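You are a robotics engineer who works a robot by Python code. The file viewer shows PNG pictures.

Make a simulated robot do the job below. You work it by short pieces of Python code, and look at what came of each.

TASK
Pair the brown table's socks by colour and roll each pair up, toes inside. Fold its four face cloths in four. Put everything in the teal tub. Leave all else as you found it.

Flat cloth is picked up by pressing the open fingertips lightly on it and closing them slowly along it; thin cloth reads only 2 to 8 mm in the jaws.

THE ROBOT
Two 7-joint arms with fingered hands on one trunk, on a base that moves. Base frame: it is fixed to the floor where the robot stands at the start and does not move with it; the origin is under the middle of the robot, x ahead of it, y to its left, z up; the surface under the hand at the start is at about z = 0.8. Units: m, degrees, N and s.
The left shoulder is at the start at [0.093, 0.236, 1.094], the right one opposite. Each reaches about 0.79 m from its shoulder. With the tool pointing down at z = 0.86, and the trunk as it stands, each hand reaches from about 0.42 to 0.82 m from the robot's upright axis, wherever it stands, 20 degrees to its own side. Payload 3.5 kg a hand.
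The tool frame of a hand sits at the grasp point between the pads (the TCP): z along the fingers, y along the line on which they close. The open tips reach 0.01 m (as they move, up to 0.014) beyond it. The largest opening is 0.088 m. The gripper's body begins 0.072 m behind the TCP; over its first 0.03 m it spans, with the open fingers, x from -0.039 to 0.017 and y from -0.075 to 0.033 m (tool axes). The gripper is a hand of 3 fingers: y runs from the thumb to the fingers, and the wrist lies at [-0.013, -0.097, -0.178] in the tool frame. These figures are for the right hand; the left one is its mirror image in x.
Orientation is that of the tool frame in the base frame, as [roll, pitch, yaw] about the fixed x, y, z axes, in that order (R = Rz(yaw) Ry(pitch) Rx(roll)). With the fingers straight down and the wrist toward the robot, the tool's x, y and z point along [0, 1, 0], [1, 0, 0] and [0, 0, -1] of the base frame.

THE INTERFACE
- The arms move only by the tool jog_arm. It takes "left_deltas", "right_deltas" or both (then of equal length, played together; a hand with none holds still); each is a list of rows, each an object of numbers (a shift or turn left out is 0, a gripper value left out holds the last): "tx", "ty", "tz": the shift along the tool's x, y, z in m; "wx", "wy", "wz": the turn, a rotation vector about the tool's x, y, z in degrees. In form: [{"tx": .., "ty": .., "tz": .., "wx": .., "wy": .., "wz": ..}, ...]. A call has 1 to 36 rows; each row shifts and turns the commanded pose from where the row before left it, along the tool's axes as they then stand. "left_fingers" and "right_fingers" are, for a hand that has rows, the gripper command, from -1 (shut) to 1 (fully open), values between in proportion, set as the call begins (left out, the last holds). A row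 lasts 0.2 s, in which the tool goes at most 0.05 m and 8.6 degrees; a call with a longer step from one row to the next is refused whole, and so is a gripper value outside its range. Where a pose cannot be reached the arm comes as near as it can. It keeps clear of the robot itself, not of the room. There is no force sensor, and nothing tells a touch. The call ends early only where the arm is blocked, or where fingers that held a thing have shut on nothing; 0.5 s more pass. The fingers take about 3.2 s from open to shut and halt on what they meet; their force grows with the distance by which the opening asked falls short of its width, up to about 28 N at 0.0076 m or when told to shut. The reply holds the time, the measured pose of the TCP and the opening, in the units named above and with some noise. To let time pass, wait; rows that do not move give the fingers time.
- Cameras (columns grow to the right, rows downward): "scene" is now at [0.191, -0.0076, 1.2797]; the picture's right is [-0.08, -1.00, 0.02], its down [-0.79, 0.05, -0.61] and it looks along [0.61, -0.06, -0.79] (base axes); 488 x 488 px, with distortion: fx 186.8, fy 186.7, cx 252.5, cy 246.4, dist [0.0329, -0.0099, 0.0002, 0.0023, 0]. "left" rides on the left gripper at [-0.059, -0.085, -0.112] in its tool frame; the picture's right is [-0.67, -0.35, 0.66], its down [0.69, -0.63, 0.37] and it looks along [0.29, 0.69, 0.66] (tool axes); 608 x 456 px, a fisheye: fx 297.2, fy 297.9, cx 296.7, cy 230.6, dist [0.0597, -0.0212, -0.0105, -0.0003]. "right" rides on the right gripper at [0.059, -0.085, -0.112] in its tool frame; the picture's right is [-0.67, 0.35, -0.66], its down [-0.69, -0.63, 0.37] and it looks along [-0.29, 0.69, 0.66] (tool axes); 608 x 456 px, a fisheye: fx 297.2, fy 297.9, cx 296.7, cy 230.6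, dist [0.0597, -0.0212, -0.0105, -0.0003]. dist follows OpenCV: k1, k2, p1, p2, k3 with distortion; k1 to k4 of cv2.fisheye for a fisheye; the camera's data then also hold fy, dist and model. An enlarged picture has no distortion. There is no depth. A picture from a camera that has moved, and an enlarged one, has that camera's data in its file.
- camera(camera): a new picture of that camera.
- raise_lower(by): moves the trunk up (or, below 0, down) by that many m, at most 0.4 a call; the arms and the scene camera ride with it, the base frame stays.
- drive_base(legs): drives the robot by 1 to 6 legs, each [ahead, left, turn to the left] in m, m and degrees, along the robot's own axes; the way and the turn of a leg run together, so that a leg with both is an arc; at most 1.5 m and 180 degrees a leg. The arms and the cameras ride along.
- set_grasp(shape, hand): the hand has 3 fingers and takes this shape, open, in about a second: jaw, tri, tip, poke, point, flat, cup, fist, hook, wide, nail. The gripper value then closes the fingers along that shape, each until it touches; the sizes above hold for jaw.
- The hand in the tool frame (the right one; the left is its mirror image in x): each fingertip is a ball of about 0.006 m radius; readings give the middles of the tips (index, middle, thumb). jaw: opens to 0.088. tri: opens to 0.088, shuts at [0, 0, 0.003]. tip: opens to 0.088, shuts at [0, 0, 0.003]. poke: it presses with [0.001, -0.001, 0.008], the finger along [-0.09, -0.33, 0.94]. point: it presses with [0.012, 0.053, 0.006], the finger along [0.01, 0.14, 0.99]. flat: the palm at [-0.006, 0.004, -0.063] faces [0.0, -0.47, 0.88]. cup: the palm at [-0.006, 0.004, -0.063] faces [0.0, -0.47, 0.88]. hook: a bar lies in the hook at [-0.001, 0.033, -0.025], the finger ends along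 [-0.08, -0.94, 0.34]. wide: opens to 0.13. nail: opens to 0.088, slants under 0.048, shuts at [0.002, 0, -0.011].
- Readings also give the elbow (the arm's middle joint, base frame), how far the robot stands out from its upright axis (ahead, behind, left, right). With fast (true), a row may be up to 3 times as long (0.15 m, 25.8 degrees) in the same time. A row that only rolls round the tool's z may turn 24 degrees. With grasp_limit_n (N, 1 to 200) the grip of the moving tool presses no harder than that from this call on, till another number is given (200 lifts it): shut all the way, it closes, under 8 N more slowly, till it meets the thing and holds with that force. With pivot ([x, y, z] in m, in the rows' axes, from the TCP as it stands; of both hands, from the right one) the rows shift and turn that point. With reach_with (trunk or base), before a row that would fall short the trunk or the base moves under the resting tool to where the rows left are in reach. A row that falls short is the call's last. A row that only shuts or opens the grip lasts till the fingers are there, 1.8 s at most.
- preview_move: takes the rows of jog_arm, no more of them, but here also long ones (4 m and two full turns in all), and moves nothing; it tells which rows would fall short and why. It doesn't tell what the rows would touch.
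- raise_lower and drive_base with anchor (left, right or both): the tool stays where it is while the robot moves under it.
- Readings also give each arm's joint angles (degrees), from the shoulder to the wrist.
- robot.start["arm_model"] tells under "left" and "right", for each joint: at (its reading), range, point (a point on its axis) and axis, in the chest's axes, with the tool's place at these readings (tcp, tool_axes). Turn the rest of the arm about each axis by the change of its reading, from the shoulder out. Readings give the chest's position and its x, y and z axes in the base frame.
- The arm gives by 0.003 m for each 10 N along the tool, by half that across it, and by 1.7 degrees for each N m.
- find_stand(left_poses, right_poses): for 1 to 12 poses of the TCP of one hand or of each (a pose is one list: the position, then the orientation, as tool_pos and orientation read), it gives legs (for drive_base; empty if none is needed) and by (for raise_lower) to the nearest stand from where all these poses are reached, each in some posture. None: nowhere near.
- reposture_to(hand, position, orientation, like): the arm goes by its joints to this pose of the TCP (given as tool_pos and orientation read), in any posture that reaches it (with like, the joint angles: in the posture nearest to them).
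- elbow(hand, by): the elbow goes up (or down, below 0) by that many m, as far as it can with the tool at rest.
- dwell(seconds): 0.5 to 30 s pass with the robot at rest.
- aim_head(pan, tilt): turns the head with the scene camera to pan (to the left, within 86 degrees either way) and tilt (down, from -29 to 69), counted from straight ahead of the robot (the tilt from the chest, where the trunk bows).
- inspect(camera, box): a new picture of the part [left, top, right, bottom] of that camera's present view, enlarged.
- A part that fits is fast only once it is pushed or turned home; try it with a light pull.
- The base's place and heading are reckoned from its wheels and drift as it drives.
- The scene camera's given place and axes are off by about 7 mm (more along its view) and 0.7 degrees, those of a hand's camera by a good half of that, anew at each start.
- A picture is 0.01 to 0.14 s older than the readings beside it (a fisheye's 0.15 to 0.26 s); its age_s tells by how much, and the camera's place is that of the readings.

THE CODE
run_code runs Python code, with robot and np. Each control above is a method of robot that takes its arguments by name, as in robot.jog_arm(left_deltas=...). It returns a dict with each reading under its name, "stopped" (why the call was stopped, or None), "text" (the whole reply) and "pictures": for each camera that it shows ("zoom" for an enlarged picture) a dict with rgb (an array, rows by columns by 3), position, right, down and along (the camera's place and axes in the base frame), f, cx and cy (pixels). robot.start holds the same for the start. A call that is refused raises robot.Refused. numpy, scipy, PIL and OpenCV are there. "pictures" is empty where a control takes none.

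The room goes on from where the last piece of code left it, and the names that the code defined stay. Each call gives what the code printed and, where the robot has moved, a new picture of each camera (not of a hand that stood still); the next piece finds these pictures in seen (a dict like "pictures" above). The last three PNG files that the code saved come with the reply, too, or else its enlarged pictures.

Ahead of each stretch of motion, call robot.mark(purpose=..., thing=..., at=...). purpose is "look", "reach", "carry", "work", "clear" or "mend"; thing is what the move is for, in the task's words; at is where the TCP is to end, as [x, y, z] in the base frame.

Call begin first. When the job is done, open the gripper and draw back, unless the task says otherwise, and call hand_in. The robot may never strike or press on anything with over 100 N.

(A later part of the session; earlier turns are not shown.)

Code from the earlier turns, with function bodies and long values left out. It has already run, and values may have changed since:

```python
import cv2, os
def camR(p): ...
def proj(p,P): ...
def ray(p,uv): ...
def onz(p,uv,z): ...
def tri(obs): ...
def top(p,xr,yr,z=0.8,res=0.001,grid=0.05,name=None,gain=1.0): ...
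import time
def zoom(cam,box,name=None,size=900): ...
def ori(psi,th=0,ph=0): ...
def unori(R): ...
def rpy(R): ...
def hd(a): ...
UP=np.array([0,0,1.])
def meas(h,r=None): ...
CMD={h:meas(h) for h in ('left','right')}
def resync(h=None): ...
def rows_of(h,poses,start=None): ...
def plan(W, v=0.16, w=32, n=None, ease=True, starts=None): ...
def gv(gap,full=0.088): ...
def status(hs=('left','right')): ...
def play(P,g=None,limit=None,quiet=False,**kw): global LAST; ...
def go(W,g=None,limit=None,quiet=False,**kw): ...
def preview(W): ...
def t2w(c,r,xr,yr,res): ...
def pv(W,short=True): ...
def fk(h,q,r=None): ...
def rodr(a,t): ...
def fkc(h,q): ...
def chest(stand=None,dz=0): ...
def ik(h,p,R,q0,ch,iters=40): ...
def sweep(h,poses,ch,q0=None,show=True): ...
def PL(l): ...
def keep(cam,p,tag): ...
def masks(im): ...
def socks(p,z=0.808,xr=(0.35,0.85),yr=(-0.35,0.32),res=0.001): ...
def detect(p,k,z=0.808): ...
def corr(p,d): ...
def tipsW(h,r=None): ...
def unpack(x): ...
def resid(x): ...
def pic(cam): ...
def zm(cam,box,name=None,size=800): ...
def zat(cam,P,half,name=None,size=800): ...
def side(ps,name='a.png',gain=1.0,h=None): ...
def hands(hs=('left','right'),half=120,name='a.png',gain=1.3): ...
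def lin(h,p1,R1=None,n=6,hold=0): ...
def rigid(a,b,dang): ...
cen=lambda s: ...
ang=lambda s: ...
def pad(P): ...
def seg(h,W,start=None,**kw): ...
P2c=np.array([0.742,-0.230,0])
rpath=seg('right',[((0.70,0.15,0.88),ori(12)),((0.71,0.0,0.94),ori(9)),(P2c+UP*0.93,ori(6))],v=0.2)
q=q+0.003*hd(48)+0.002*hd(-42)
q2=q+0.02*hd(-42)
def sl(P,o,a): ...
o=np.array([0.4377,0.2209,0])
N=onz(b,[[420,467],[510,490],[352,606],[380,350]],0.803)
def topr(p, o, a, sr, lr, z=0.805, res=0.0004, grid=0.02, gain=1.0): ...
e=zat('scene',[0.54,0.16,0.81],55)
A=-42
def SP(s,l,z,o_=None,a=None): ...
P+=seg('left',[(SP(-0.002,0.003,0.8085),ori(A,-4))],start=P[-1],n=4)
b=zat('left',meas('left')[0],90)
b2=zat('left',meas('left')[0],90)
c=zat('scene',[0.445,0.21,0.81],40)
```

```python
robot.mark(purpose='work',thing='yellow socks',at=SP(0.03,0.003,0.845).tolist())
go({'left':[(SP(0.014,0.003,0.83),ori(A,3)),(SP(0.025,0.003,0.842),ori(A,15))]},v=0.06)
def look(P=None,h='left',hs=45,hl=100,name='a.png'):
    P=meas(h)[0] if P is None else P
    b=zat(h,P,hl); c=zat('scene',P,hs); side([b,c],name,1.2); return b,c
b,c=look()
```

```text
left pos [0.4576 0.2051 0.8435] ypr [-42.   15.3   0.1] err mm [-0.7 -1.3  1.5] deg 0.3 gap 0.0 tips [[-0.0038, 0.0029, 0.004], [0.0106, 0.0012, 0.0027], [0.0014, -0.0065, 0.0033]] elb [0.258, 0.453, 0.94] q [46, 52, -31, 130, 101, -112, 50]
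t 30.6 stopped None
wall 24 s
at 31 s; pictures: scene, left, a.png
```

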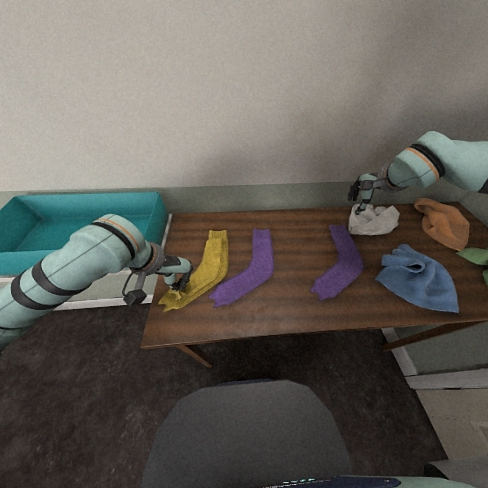

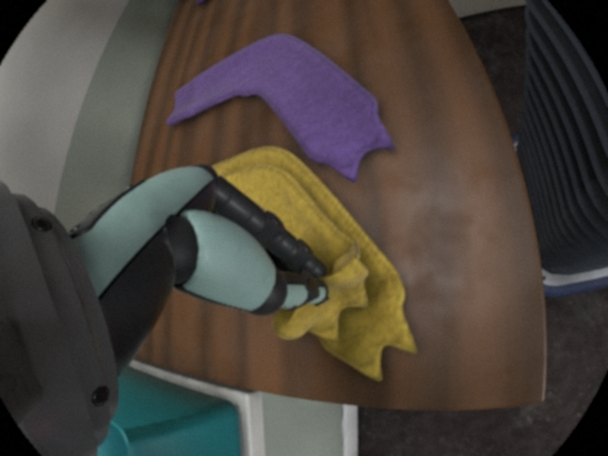

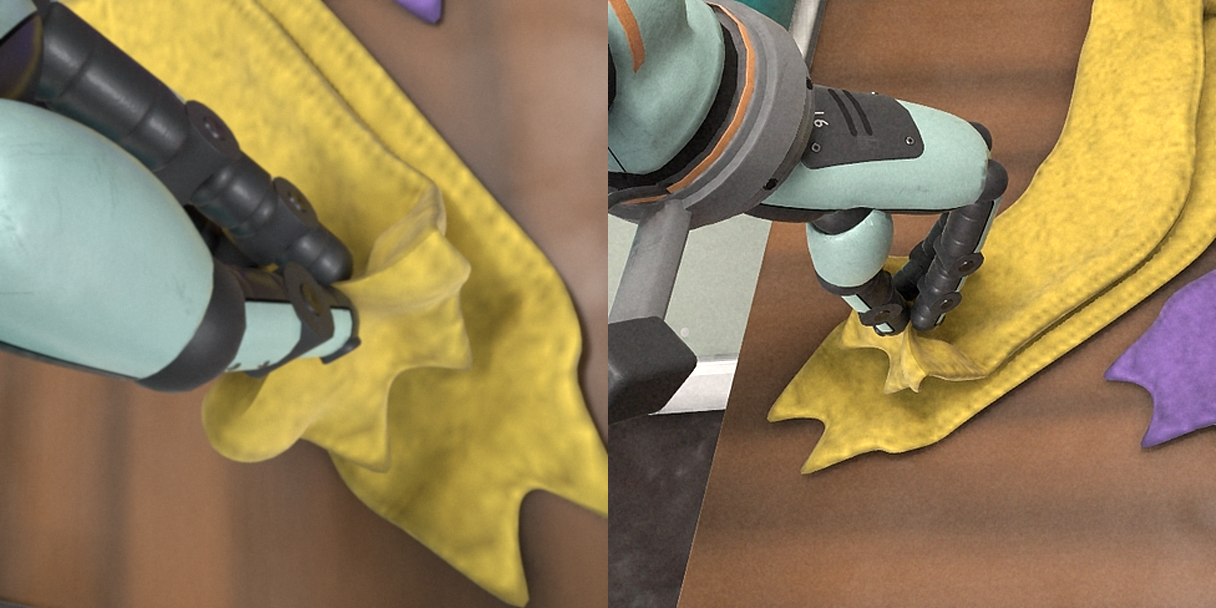

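```python
W={'left':[(SP(0.04,0.002,0.838),ori(A,38)),(SP(0.05,0.001,0.823),ori(A,55))]}
print(pv(W)); go(W,v=0.06)
b,c=look(name='a.png')
P=seg('left',[(SP(0.052,0.001,0.828),ori(A,55))],n=3)
P+=seg('left',[(SP(0.07,0.001,0.85),ori(A,45)),(SP(0.04,0.002,0.865),ori(A,15)),(SP(-0.002,0.003,0.845),ori(A,-1))],start=P[-1],v=0.12,w=38)
play({'left':P},g={'left':gv(0.026)})
b,c=look(SP(0.02,0,0.81),name='b.png')
```

```text
every row is in reach
left pos [0.4757 0.1866 0.8245] ypr [-41.9  54.9  -0. ] err mm [ 0.2 -1.6  1.5] deg 0.1 gap 0.0 tips [[-0.0038, 0.0029, 0.004], [0.0087, 0.0021, 0.0029], [0.0006, -0.0059, 0.0031]] elb [0.387, 0.374, 1.02] q [79, 39, -68, 99, 131, -134, 71]
t 32.7 stopped None
wall 25 s
left pos [0.4379 0.224  0.8461] ypr [-41.7  -1.   -0. ] err mm [-0.3 -0.5  1.1] deg 0.3 gap 0.0273 tips [[-0.0048, 0.0191, 0.003], [0.0091, 0.0186, 0.0033], [-0.0002, -0.0194, 0.0012]] elb [0.163, 0.45, 0.891] q [23, 49, -10, 138, 92, -99, 30]
t 35.7 stopped None
wall 22 s
at 36 s; pictures: scene, left, a.png, b.png
```

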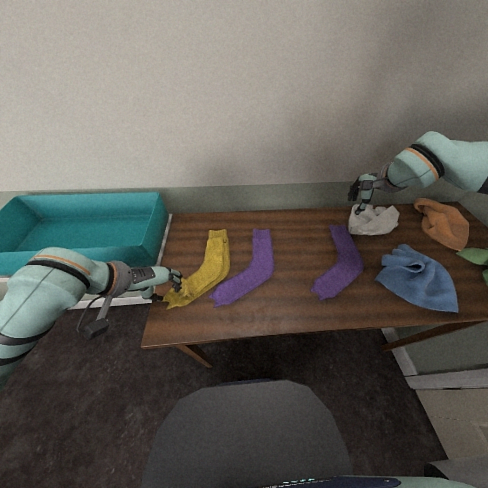

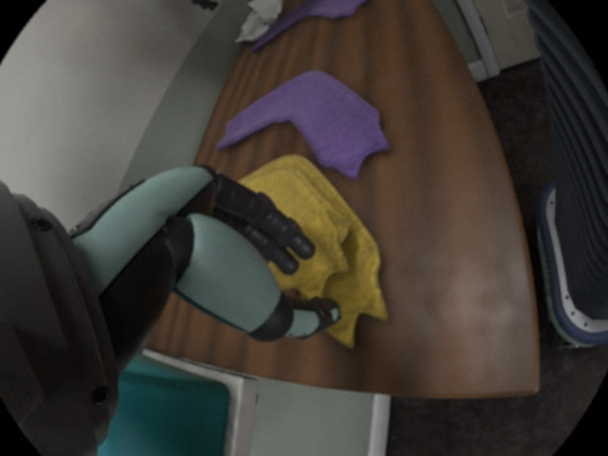

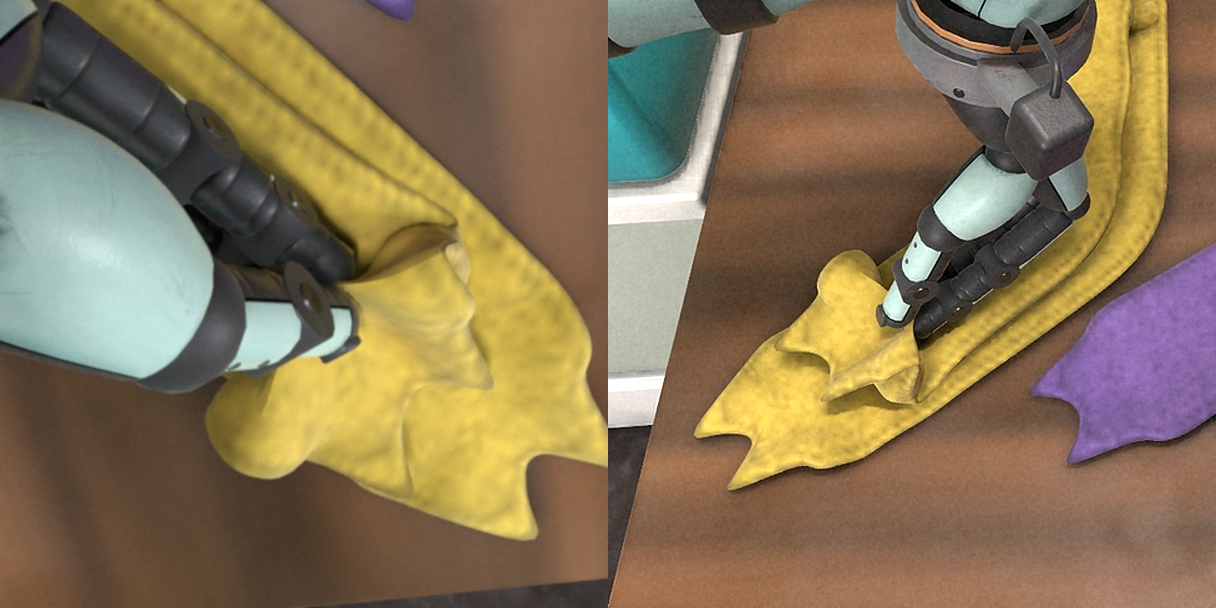

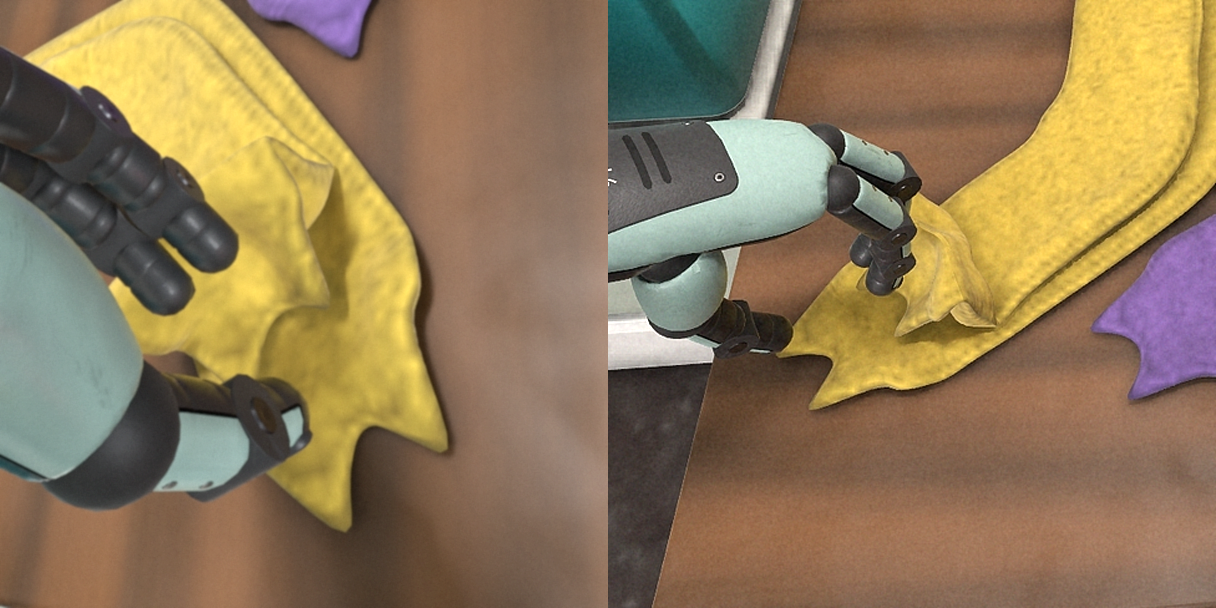

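```python
def T2(b,ub,c,uc):
    k=c['rgb'].shape[0]/608; X,e=tri([(b,ub),(c,[(uc[0]-608)*k,uc[1]*k])]); return sl(X,o,A)[0].tolist(),np.round(e,4).tolist()
print('upper right horn',T2(b,[328,303],c,[897,335]))
print('lower notch',T2(b,[365,427],c,[832,361]))
print('lower right horn',T2(b,[447,450],c,[809,409]))
print('upper side',T2(b,[333,167],c,[995,325]))
print('upper notch',sl(onz(b,[[280,315]],0.815),o,A),sl(onz(b,[[280,315]],0.822),o,A))
print(sl(tipsW('left'),o,A))
```

```text
upper right horn ([0.0106, -0.0058, 0.8094], [0.0004, 0.0004])
lower notch ([-0.0134, 0.0048, 0.8011], [0.0005, 0.0005])
lower right horn ([-0.028, -0.0076, 0.8019], [0.0007, 0.0007])
upper side ([0.0411, -0.0248, 0.8071], [0.0005, 0.0005])
upper notch [[0.0126 0.0031 0.815 ]] [[7.50e-03 3.00e-04 8.22e-01]]
[[ 0.0172 -0.0023  0.8434]
 [ 0.0167  0.0116  0.8431]
 [-0.0213  0.0021  0.8446]]
at 36 s; pictures: none, as the robot has not moved
```

```python
robot.mark(purpose='reach',thing='toes of the yellow socks',at=SP(0.0095,0.005,0.809).tolist())
go({'left':[(SP(0.008,0.005,0.828),ori(A,-4.5)),(SP(0.0095,0.005,0.8088),ori(A,-4.5))]},v=0.06)
print(sl(tipsW('left'),o,A))
b=zat('left',meas('left')[0],90)
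play({'left':lin('left',SP(0.021,0.005,0.8085),ori(A,-13),n=4,hold=1)},g={'left':-1},limit=10)
print(sl(tipsW('left'),o,A))
b2=zat('left',meas('left')[0],90); c=zat('scene',[0.445,0.21,0.81],40); side([b,b2,c],'a.png',1.2,h=500)
```

```text
left pos [0.4474 0.2169 0.812 ] ypr [-41.9  -4.5   0. ] err mm [-0.7 -1.4  3.2] deg 0.1 gap 0.0275 tips [[-0.0048, 0.0191, 0.003], [0.0091, 0.0186, 0.0033], [-0.0002, -0.0194, 0.0012]] elb [0.142, 0.424, 0.861] q [17, 43, -11, 134, 84, -93, 20]
t 37.1 stopped None
wall 13 s
[[ 0.0292 -0.0012  0.8105]
 [ 0.0287  0.0127  0.8102]
 [-0.0094  0.0033  0.8093]]
left pos [0.4564 0.2095 0.813 ] ypr [-42.1 -13.1   0.2] err mm [-0.3 -1.1  4.5] deg 0.2 gap 0.0 tips [[-0.005, 0.0045, 0.0041], [0.0092, 0.003, 0.0042], [-0.0002, -0.0096, 0.0017]] elb [0.12, 0.399, 0.841] q [12, 37, -7, 134, 81, -85, 9]
t 38.5 stopped None
wall 26 s
[[ 0.0268 -0.001   0.81  ]
 [ 0.0254  0.0132  0.8096]
 [ 0.0126  0.0039  0.8092]]
at 39 s; pictures: scene, left, a.png
```

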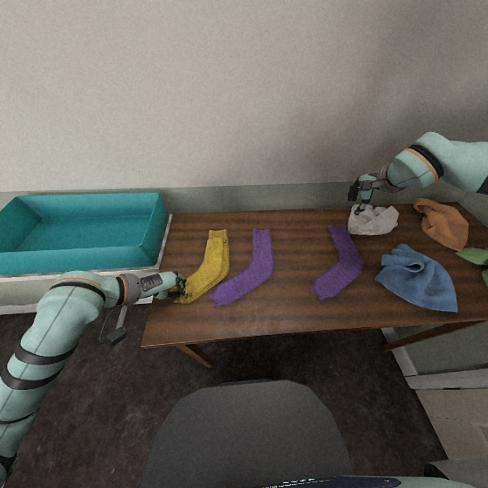

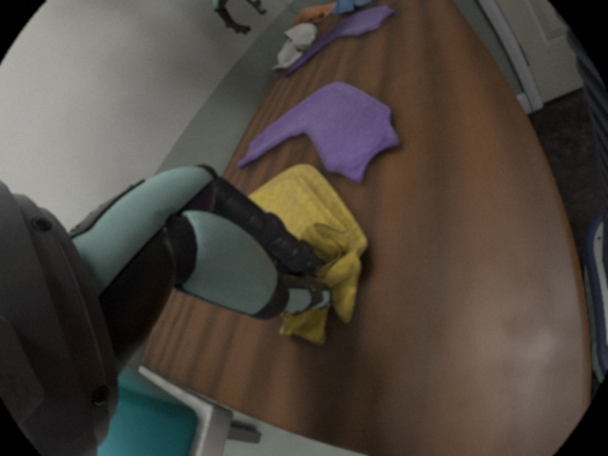

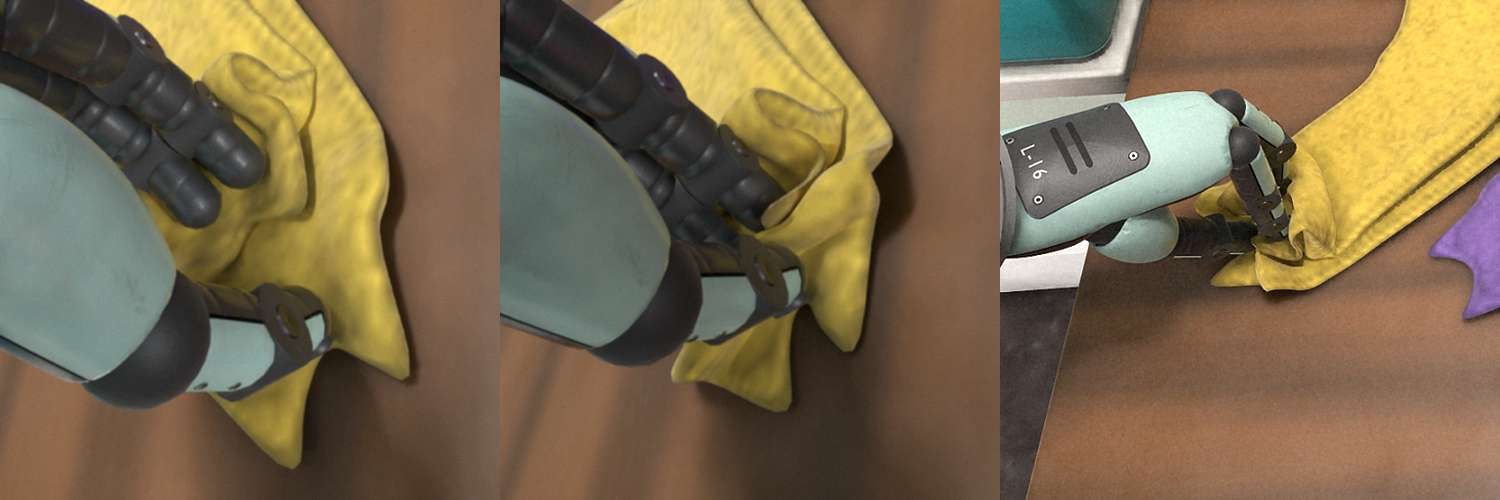

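```python
robot.mark(purpose='work',thing='yellow socks',at=SP(0.10,0.004,0.824).tolist())
W={'left':[(SP(0.028,0.005,0.838),ori(A,5)),(SP(0.06,0.004,0.855),ori(A,28)),(SP(0.09,0.004,0.842),ori(A,48)),(SP(0.098,0.004,0.824),ori(A,55))]}
print(pv(W)); go(W,v=0.08)
b,c=look(name='a.png')
```

```text
every row is in reach
left pos [0.5127 0.1569 0.8253] ypr [-41.9  55.    0.2] err mm [-0.5 -1.4  1.3] deg 0.1 gap 0.0 tips [[-0.0032, 0.0024, 0.0026], [0.0082, -0.0003, 0.0041], [0.0002, -0.0105, 0.0041]] elb [0.409, 0.334, 1.021] q [82, 31, -68, 87, 131, -135, 67]
t 42.5 stopped None
wall 61 s
at 43 s; pictures: scene, left, a.png
```

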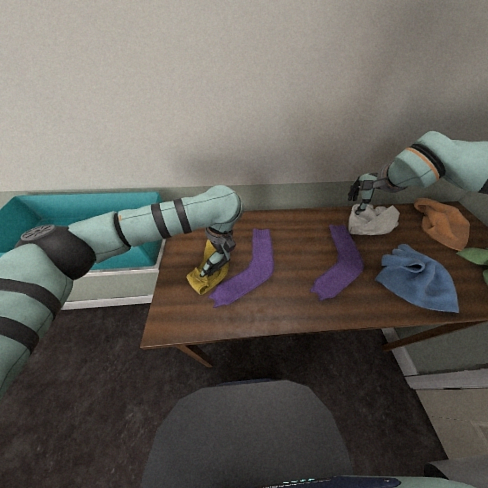

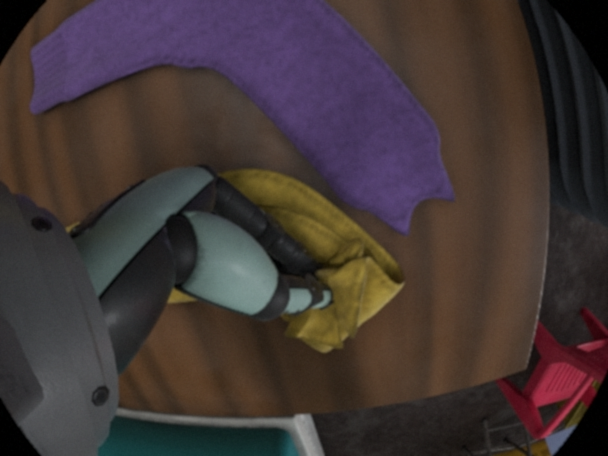

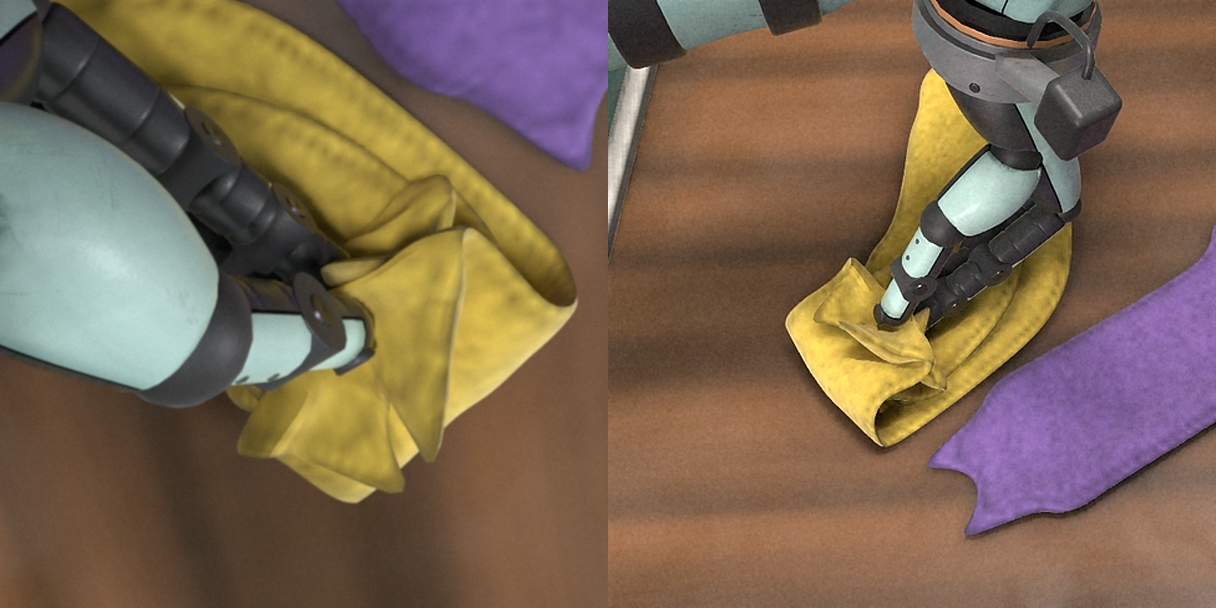

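```python
P=seg('left',[(SP(0.10,0.004,0.829),ori(A,55))],n=3)
P+=seg('left',[(SP(0.118,0.004,0.85),ori(A,45)),(SP(0.095,0.004,0.875),ori(A,15)),(SP(0.055,0.004,0.865),ori(A,-15))],start=P[-1],v=0.12,w=38)
play({'left':P},g={'left':gv(0.035)})
b,c=look(SP(0.08,0,0.81),name='a.png',hs=35,hl=80)
side([topr(c,o,A,(0.0,0.2),(-0.08,0.1),z=0.81),topr(b,o,A,(0.0,0.2),(-0.08,0.1),z=0.81)],'b.png')
```

```text
left pos [0.4803 0.1871 0.8655] ypr [-42.1 -14.9  -0.1] err mm [-0.9  0.   0.5] deg 0.2 gap 0.0362 tips [[-0.0051, 0.0238, 0.003], [0.0091, 0.0236, 0.0026], [0.0002, -0.0237, 0.003]] elb [0.176, 0.403, 0.85] q [23, 37, -8, 135, 85, -92, 21]
t 49.8 stopped None
wall 84 s
at 50 s; pictures: scene, left, a.png, b.png
```

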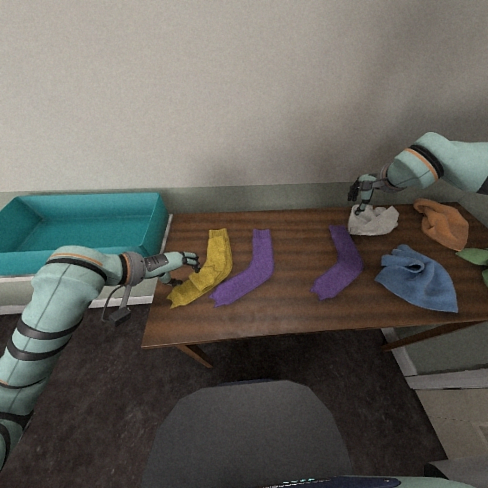

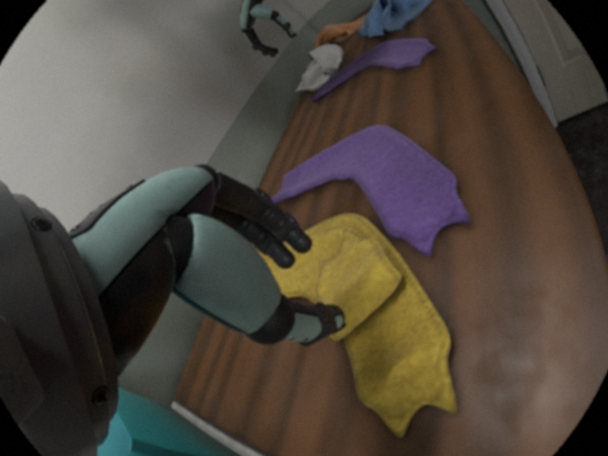

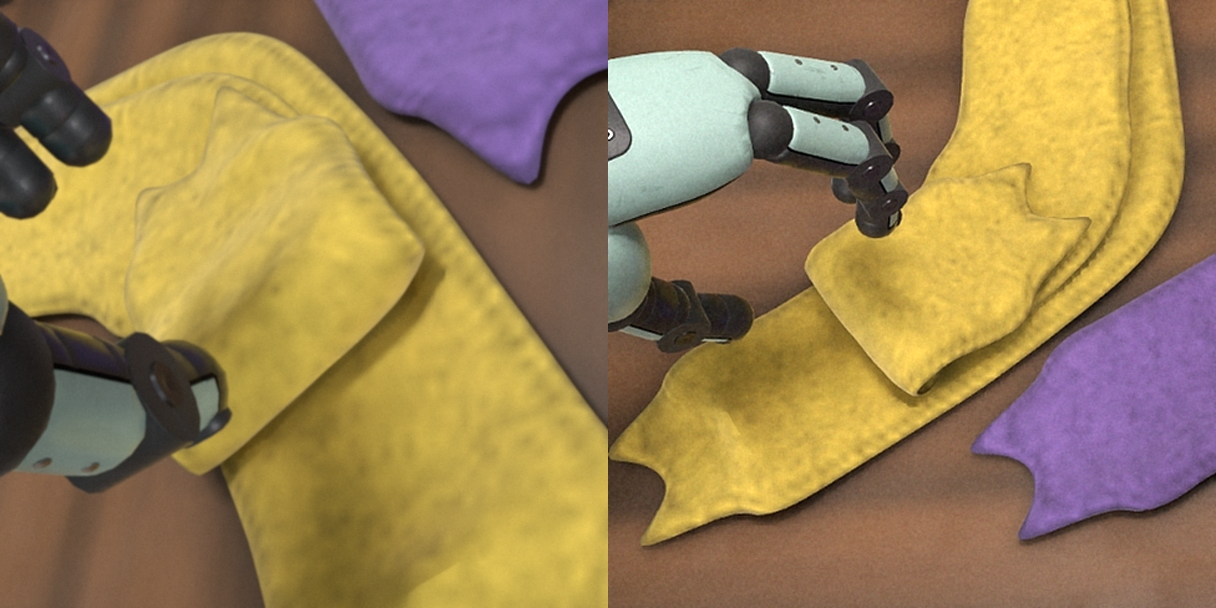

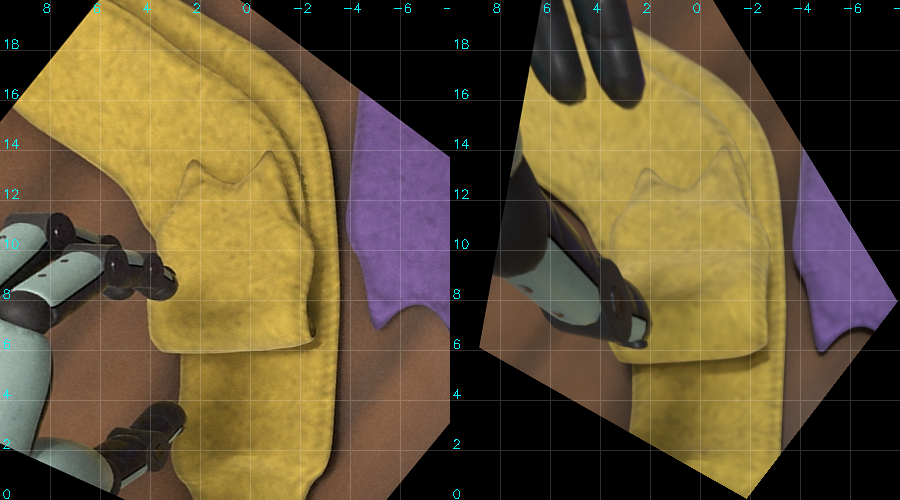

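```python
N=T2(b,[0,0],c,[665,487]) ; Nn=sl(onz(c,[[(665-608)*488/608,487*488/608]],0.802),o,A)[0]; print(Nn)
s0=Nn[0]+0.004+0.019; l0=Nn[1]+0.001
robot.mark(purpose='mend',thing='toe of the lower yellow sock',at=SP(s0,l0,0.809).tolist())
go({'left':[(SP(s0+0.012,l0,0.845),ori(A,-6)),(SP(s0,l0,0.8085),ori(A,-3))]},g={'left':gv(0.026)},v=0.07)
print(sl(tipsW('left'),o,A))
b=zat('left',meas('left')[0],90)
play({'left':lin('left',SP(s0+0.011,l0,0.8085),ori(A,-9),n=4,hold=1)},g={'left':-1},limit=10)
print(sl(tipsW('left'),o,A))
b2=zat('left',meas('left')[0],90); c=zat('scene',[0.445,0.21,0.81],40); side([b,b2,c],'a.png',1.2,h=450)
```

```text
[-7.10e-03  5.00e-04  8.02e-01]
left pos [0.4496 0.2112 0.8111] ypr [-42.   -2.9  -0.1] err mm [-0.9 -0.2  2.6] deg 0.1 gap 0.0278 tips [[-0.0049, 0.0183, 0.003], [0.0089, 0.018, 0.0032], [-0.0004, -0.0188, 0.0019]] elb [0.153, 0.417, 0.857] q [19, 41, -12, 134, 84, -97, 22]
t 51.6 stopped None
wall 8 s
[[ 3.380e-02 -4.100e-03  8.090e-01]
 [ 3.350e-02  9.700e-03  8.088e-01]
 [-3.300e-03  3.000e-04  8.083e-01]]
left pos [0.4579 0.2039 0.8126] ypr [-42.1  -8.7   0.1] err mm [-0.8 -0.1  4.1] deg 0.3 gap 0.0 tips [[-0.0058, 0.0051, 0.0034], [0.0099, 0.002, 0.005], [0.0001, -0.0076, 0.0026]] elb [0.141, 0.402, 0.844] q [16, 37, -10, 134, 81, -91, 16]
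t 53.1 stopped None
wall 20 s
[[ 0.0319 -0.0049  0.81  ]
 [ 0.0291  0.0108  0.808 ]
 [ 0.0193  0.001   0.8089]]
at 53 s; pictures: scene, left, a.png
```

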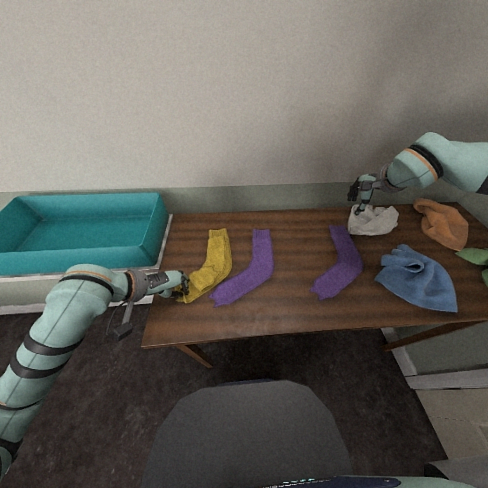

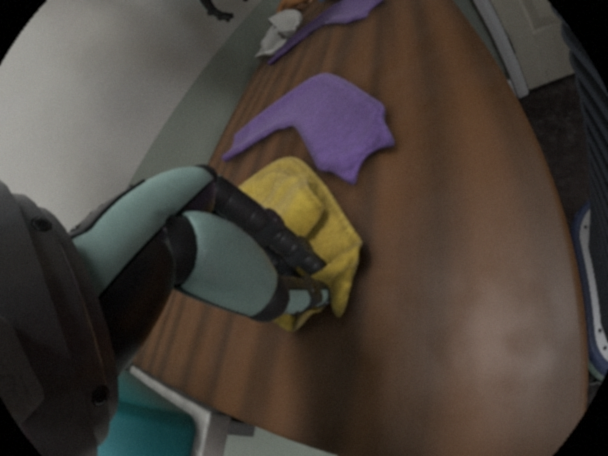

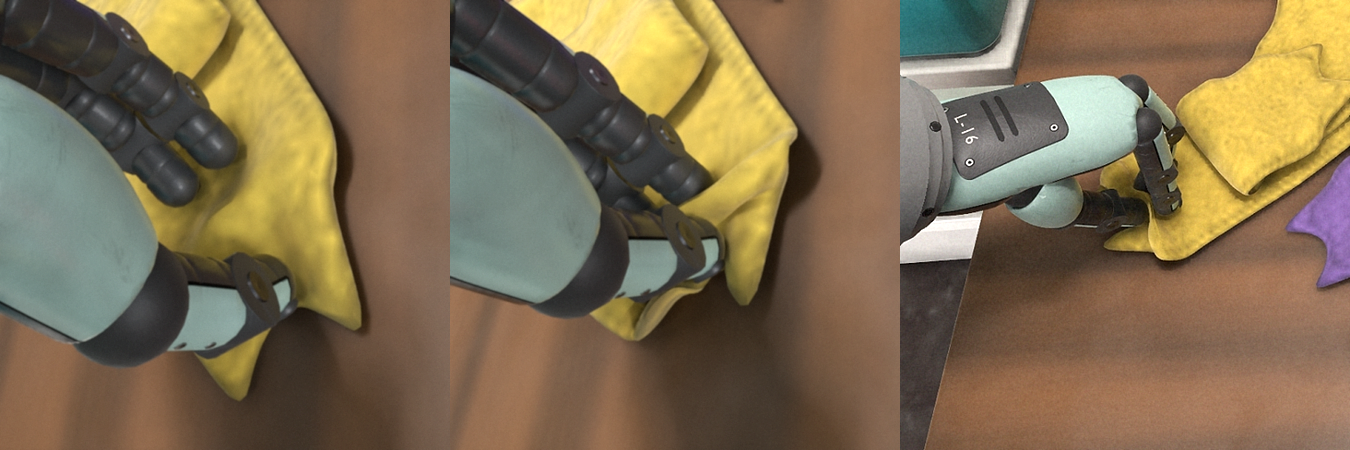

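```python
robot.mark(purpose='work',thing='yellow socks',at=SP(0.115,0.003,0.83).tolist())
W={'left':[(SP(0.034,0.001,0.835),ori(A,3)),(SP(0.065,0.002,0.852),ori(A,22)),(SP(0.10,0.003,0.843),ori(A,38)),(SP(0.116,0.003,0.828),ori(A,42))]}
go(W,v=0.08)
b,c=look(name='a.png')
P=lin('left',SP(0.117,0.003,0.829),n=2)
P+=seg('left',[(SP(0.135,0.003,0.829),ori(A,28)),(SP(0.16,0.003,0.829),ori(A,18))],start=P[-1],v=0.06)
play({'left':P},g={'left':gv(0.016)})
b,c=look(SP(0.12,0,0.81),name='b.png',hs=35,hl=100)
```

```text
left pos [0.5252 0.1451 0.8293] ypr [-41.9  42.3  -0.1] err mm [-0.7 -0.4  1.3] deg 0.4 gap 0.0 tips [[-0.0022, 0.0034, 0.0044], [0.0097, 0.0011, 0.0045], [0.0016, -0.0092, 0.0028]] elb [0.392, 0.35, 0.995] q [75, 32, -57, 94, 119, -131, 64]
t 55.6 stopped None
wall 38 s
left pos [0.5581 0.1163 0.8304] ypr [-41.8  18.1  -0.1] err mm [-0.5  0.2  1.4] deg 0.2 gap 0.017 tips [[-0.0048, 0.0136, 0.0034], [0.0087, 0.0144, 0.0033], [0.0, -0.0153, 0.0025]] elb [0.356, 0.351, 0.931] q [61, 29, -40, 103, 94, -117, 50]
t 58.2 stopped None
wall 30 s
at 58 s; pictures: scene, left, a.png, b.png
```

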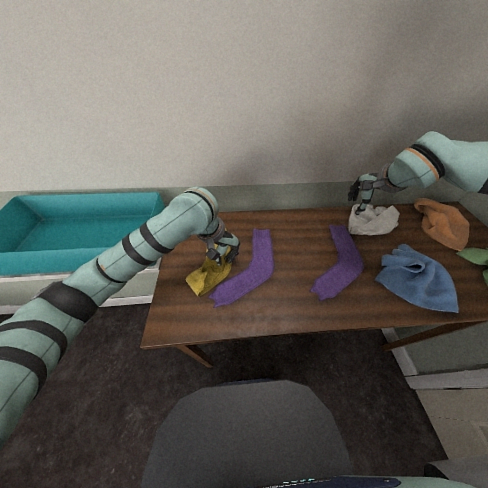

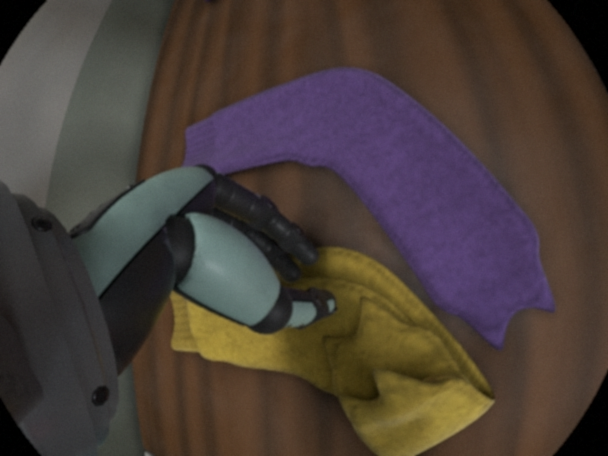

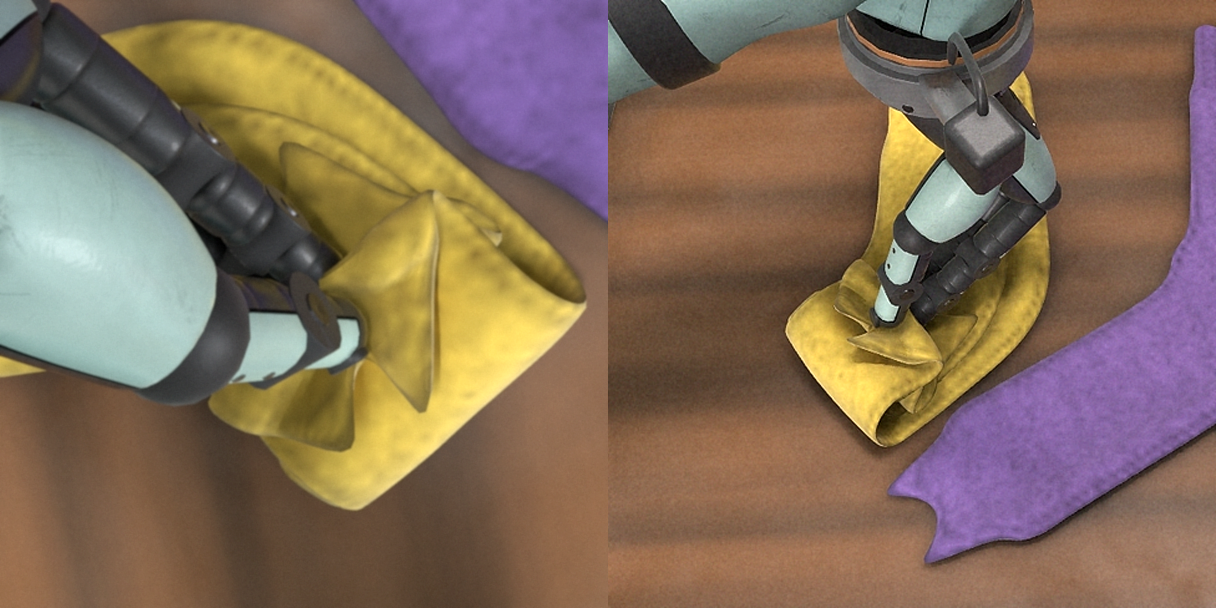

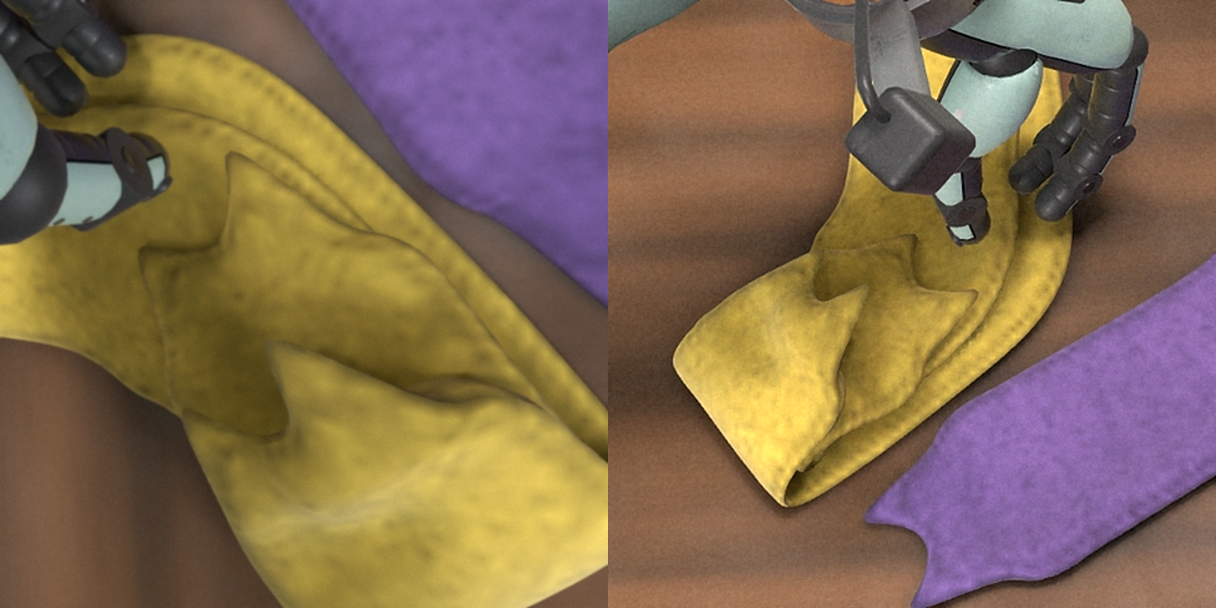

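```python
time.sleep(1)
b,c=look(SP(0.09,0,0.81),name='a.png',hs=35,hl=110)
side([topr(c,o,A,(0.0,0.2),(-0.08,0.1),z=0.81),topr(b,o,A,(0.0,0.2),(-0.08,0.1),z=0.81)],'b.png')
```

```text
at 58 s; pictures: a.png, b.png
```

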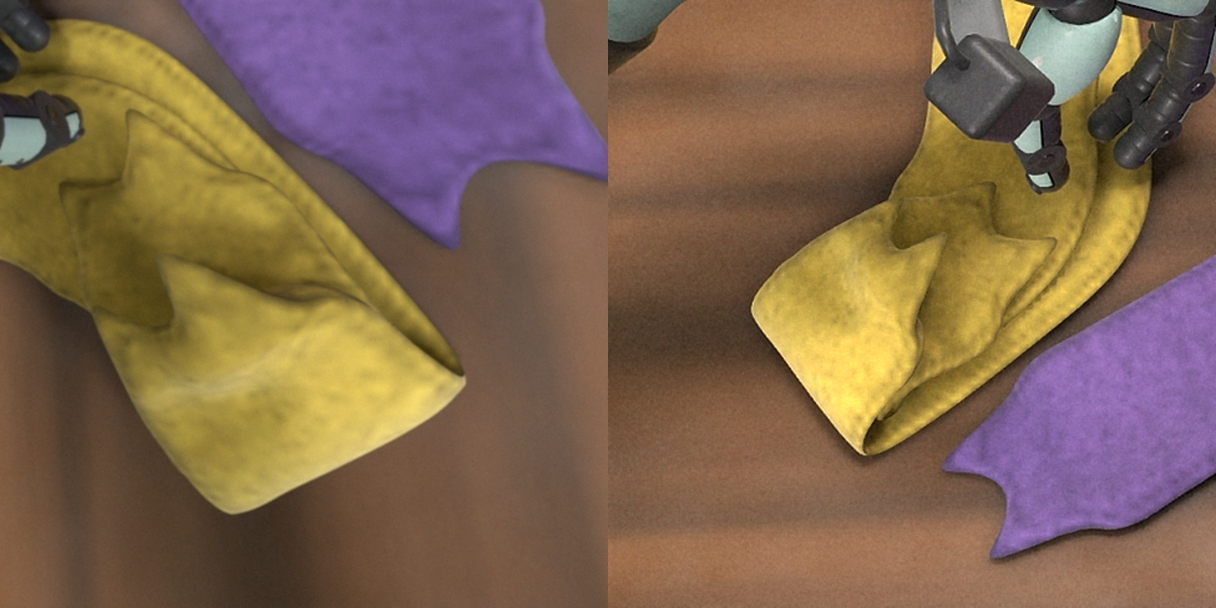

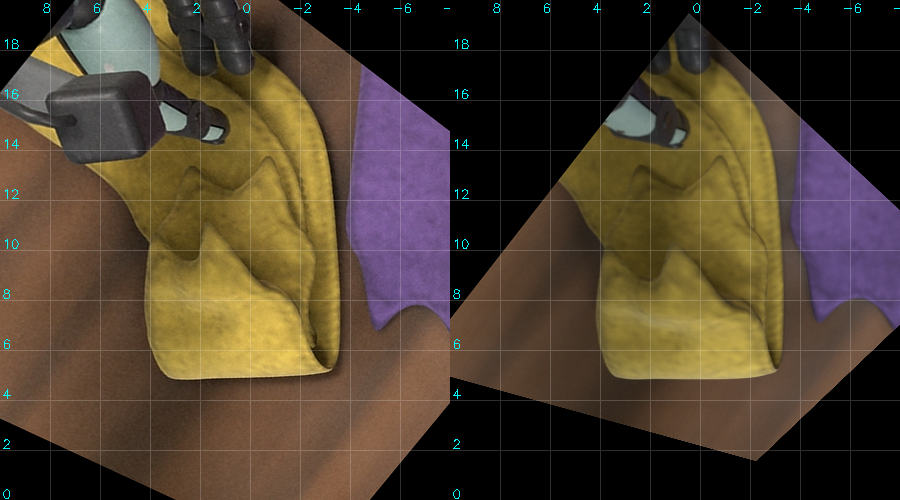

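```python
robot.mark(purpose='work',thing='yellow socks',at=SP(0.076,0.004,0.812).tolist())
W={'left':[(SP(0.15,0.003,0.862),ori(A,10)),(SP(0.10,0.004,0.872),ori(A,2)),(SP(0.076,0.004,0.85),ori(A,-1)),(SP(0.076,0.004,0.8105),ori(A,-1))]}
go(W,g={'left':gv(0.07)},v=0.07)
print(sl(tipsW('left'),o,A))
b,c=look(SP(0.08,0,0.81),name='a.png',hs=35,hl=110)
```

```text
left pos [0.4957 0.1726 0.8131] ypr [-42.   -1.1   0. ] err mm [-1.2 -0.4  2.6] deg 0.1 gap 0.0707 tips [[-0.0042, 0.0415, 0.0032], [0.0107, 0.0405, 0.0032], [0.0008, -0.0423, 0.0025]] elb [0.22, 0.401, 0.862] q [32, 37, -22, 126, 80, -99, 30]
t 61.1 stopped None
wall 16 s
[[ 0.117  -0.0013  0.8107]
 [ 0.116   0.0136  0.8107]
 [ 0.0332  0.0037  0.8098]]
at 61 s; pictures: scene, left, a.png
```

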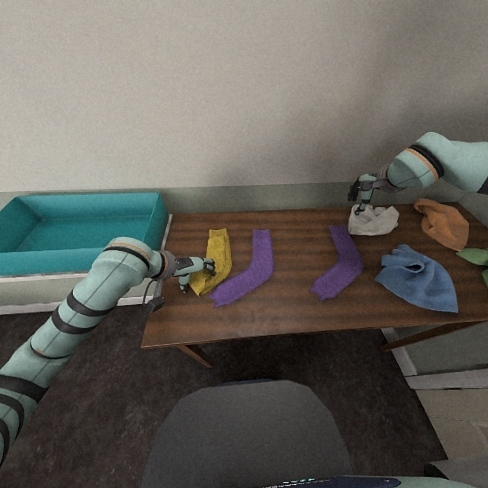

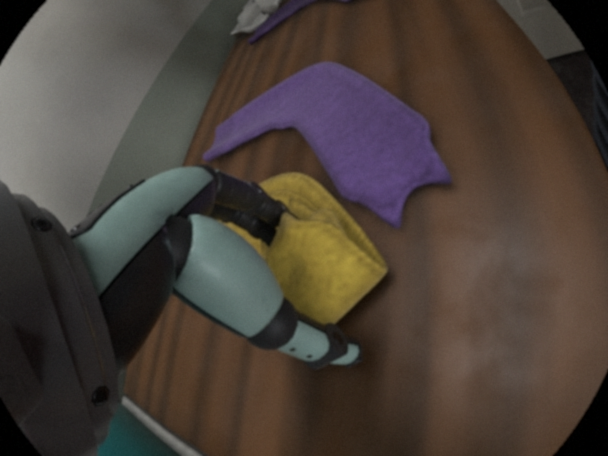

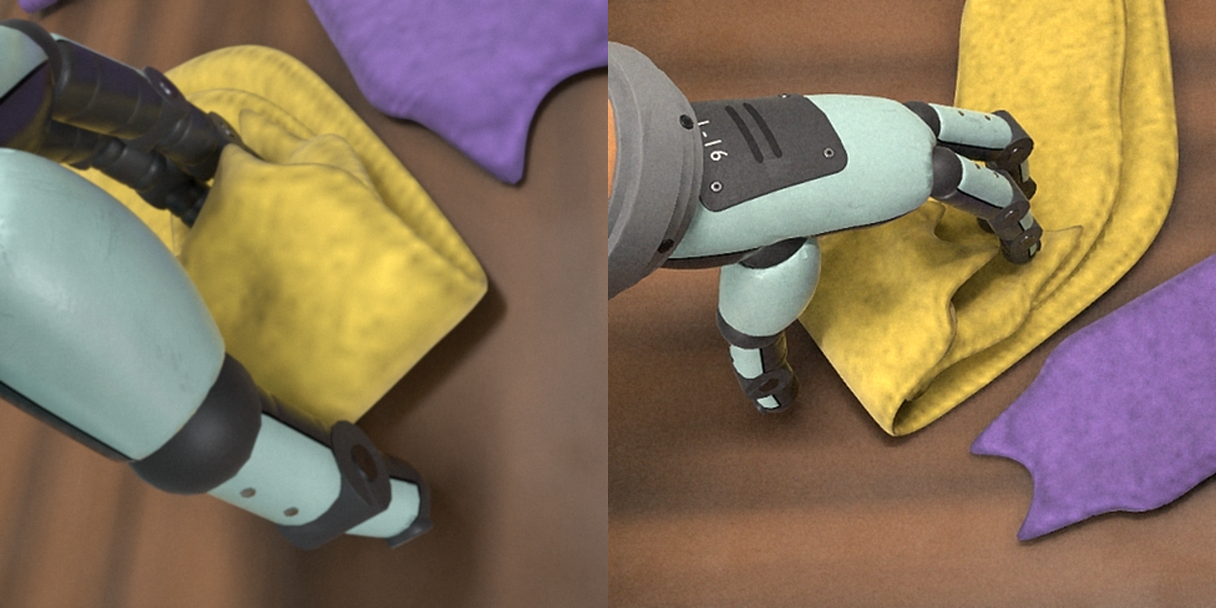

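```python
def byfinger(s,l,z,th,sep,a=None,o_=None):
    R=ori(A if a is None else a,th); return SP(s,l,z,o_)-R@np.array([0,sep/2,0.003]),R
n=9; P=[]
for k in range(1,n+1):
    u=k/n; P.append(byfinger(0.1175-0.024*u,0.004,0.808,-1+14*u**2,0.083-0.049*u))
play({'left':P},g={'left':gv(0.022)})
print(sl(tipsW('left'),o,A))
b,c=look(SP(0.08,0,0.82),name='a.png',hs=30,hl=100)
```

```text
left pos [0.4974 0.1712 0.8166] ypr [-42.   13.1   0.1] err mm [-0.7 -0.7  1.9] deg 0.1 gap 0.0151 tips [[-0.0045, 0.011, 0.0026], [0.0103, 0.0122, 0.0027], [0.0, -0.0144, 0.002]] elb [0.279, 0.408, 0.902] q [46, 40, -32, 121, 91, -113, 46]
t 63.3 stopped None
wall 27 s
[[ 0.0877 -0.0015  0.8116]
 [ 0.0889  0.0133  0.8112]
 [ 0.0631  0.003   0.8179]]
at 63 s; pictures: scene, left, a.png
```

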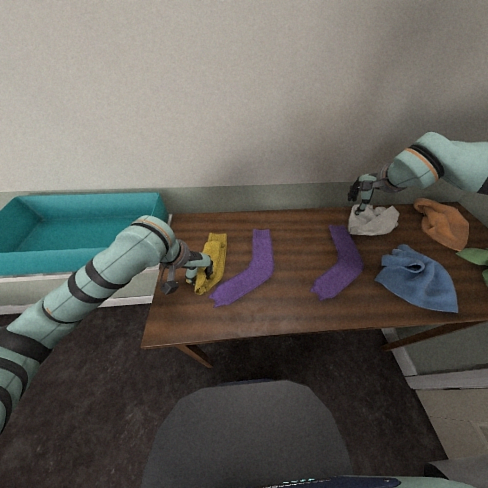

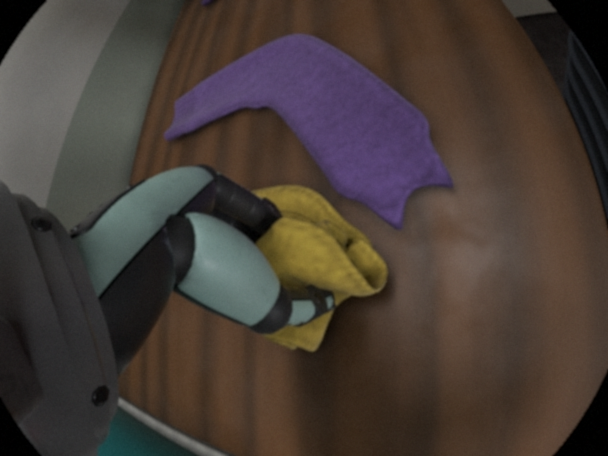

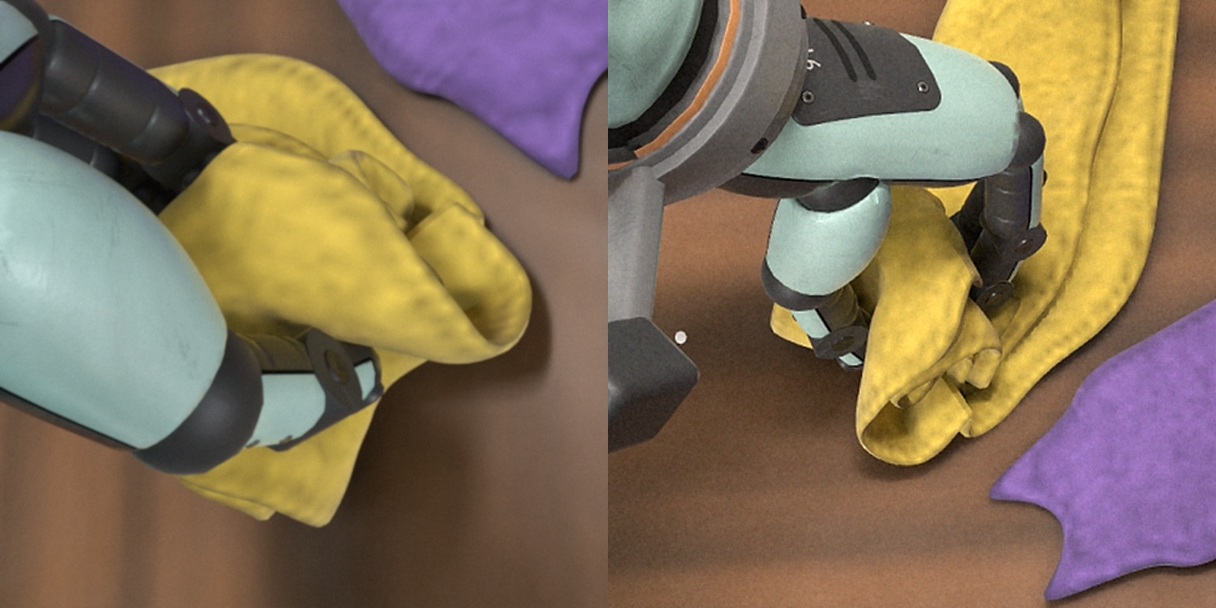

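```python
e=zat('scene',[0.54,0.16,0.81],50)
side([topr(e,o,A,(0.0,0.28),(-0.08,0.2),z=0.806,res=0.0004),e['rgb']],'a.png')
```

```text
at 63 s; pictures: a.png
```

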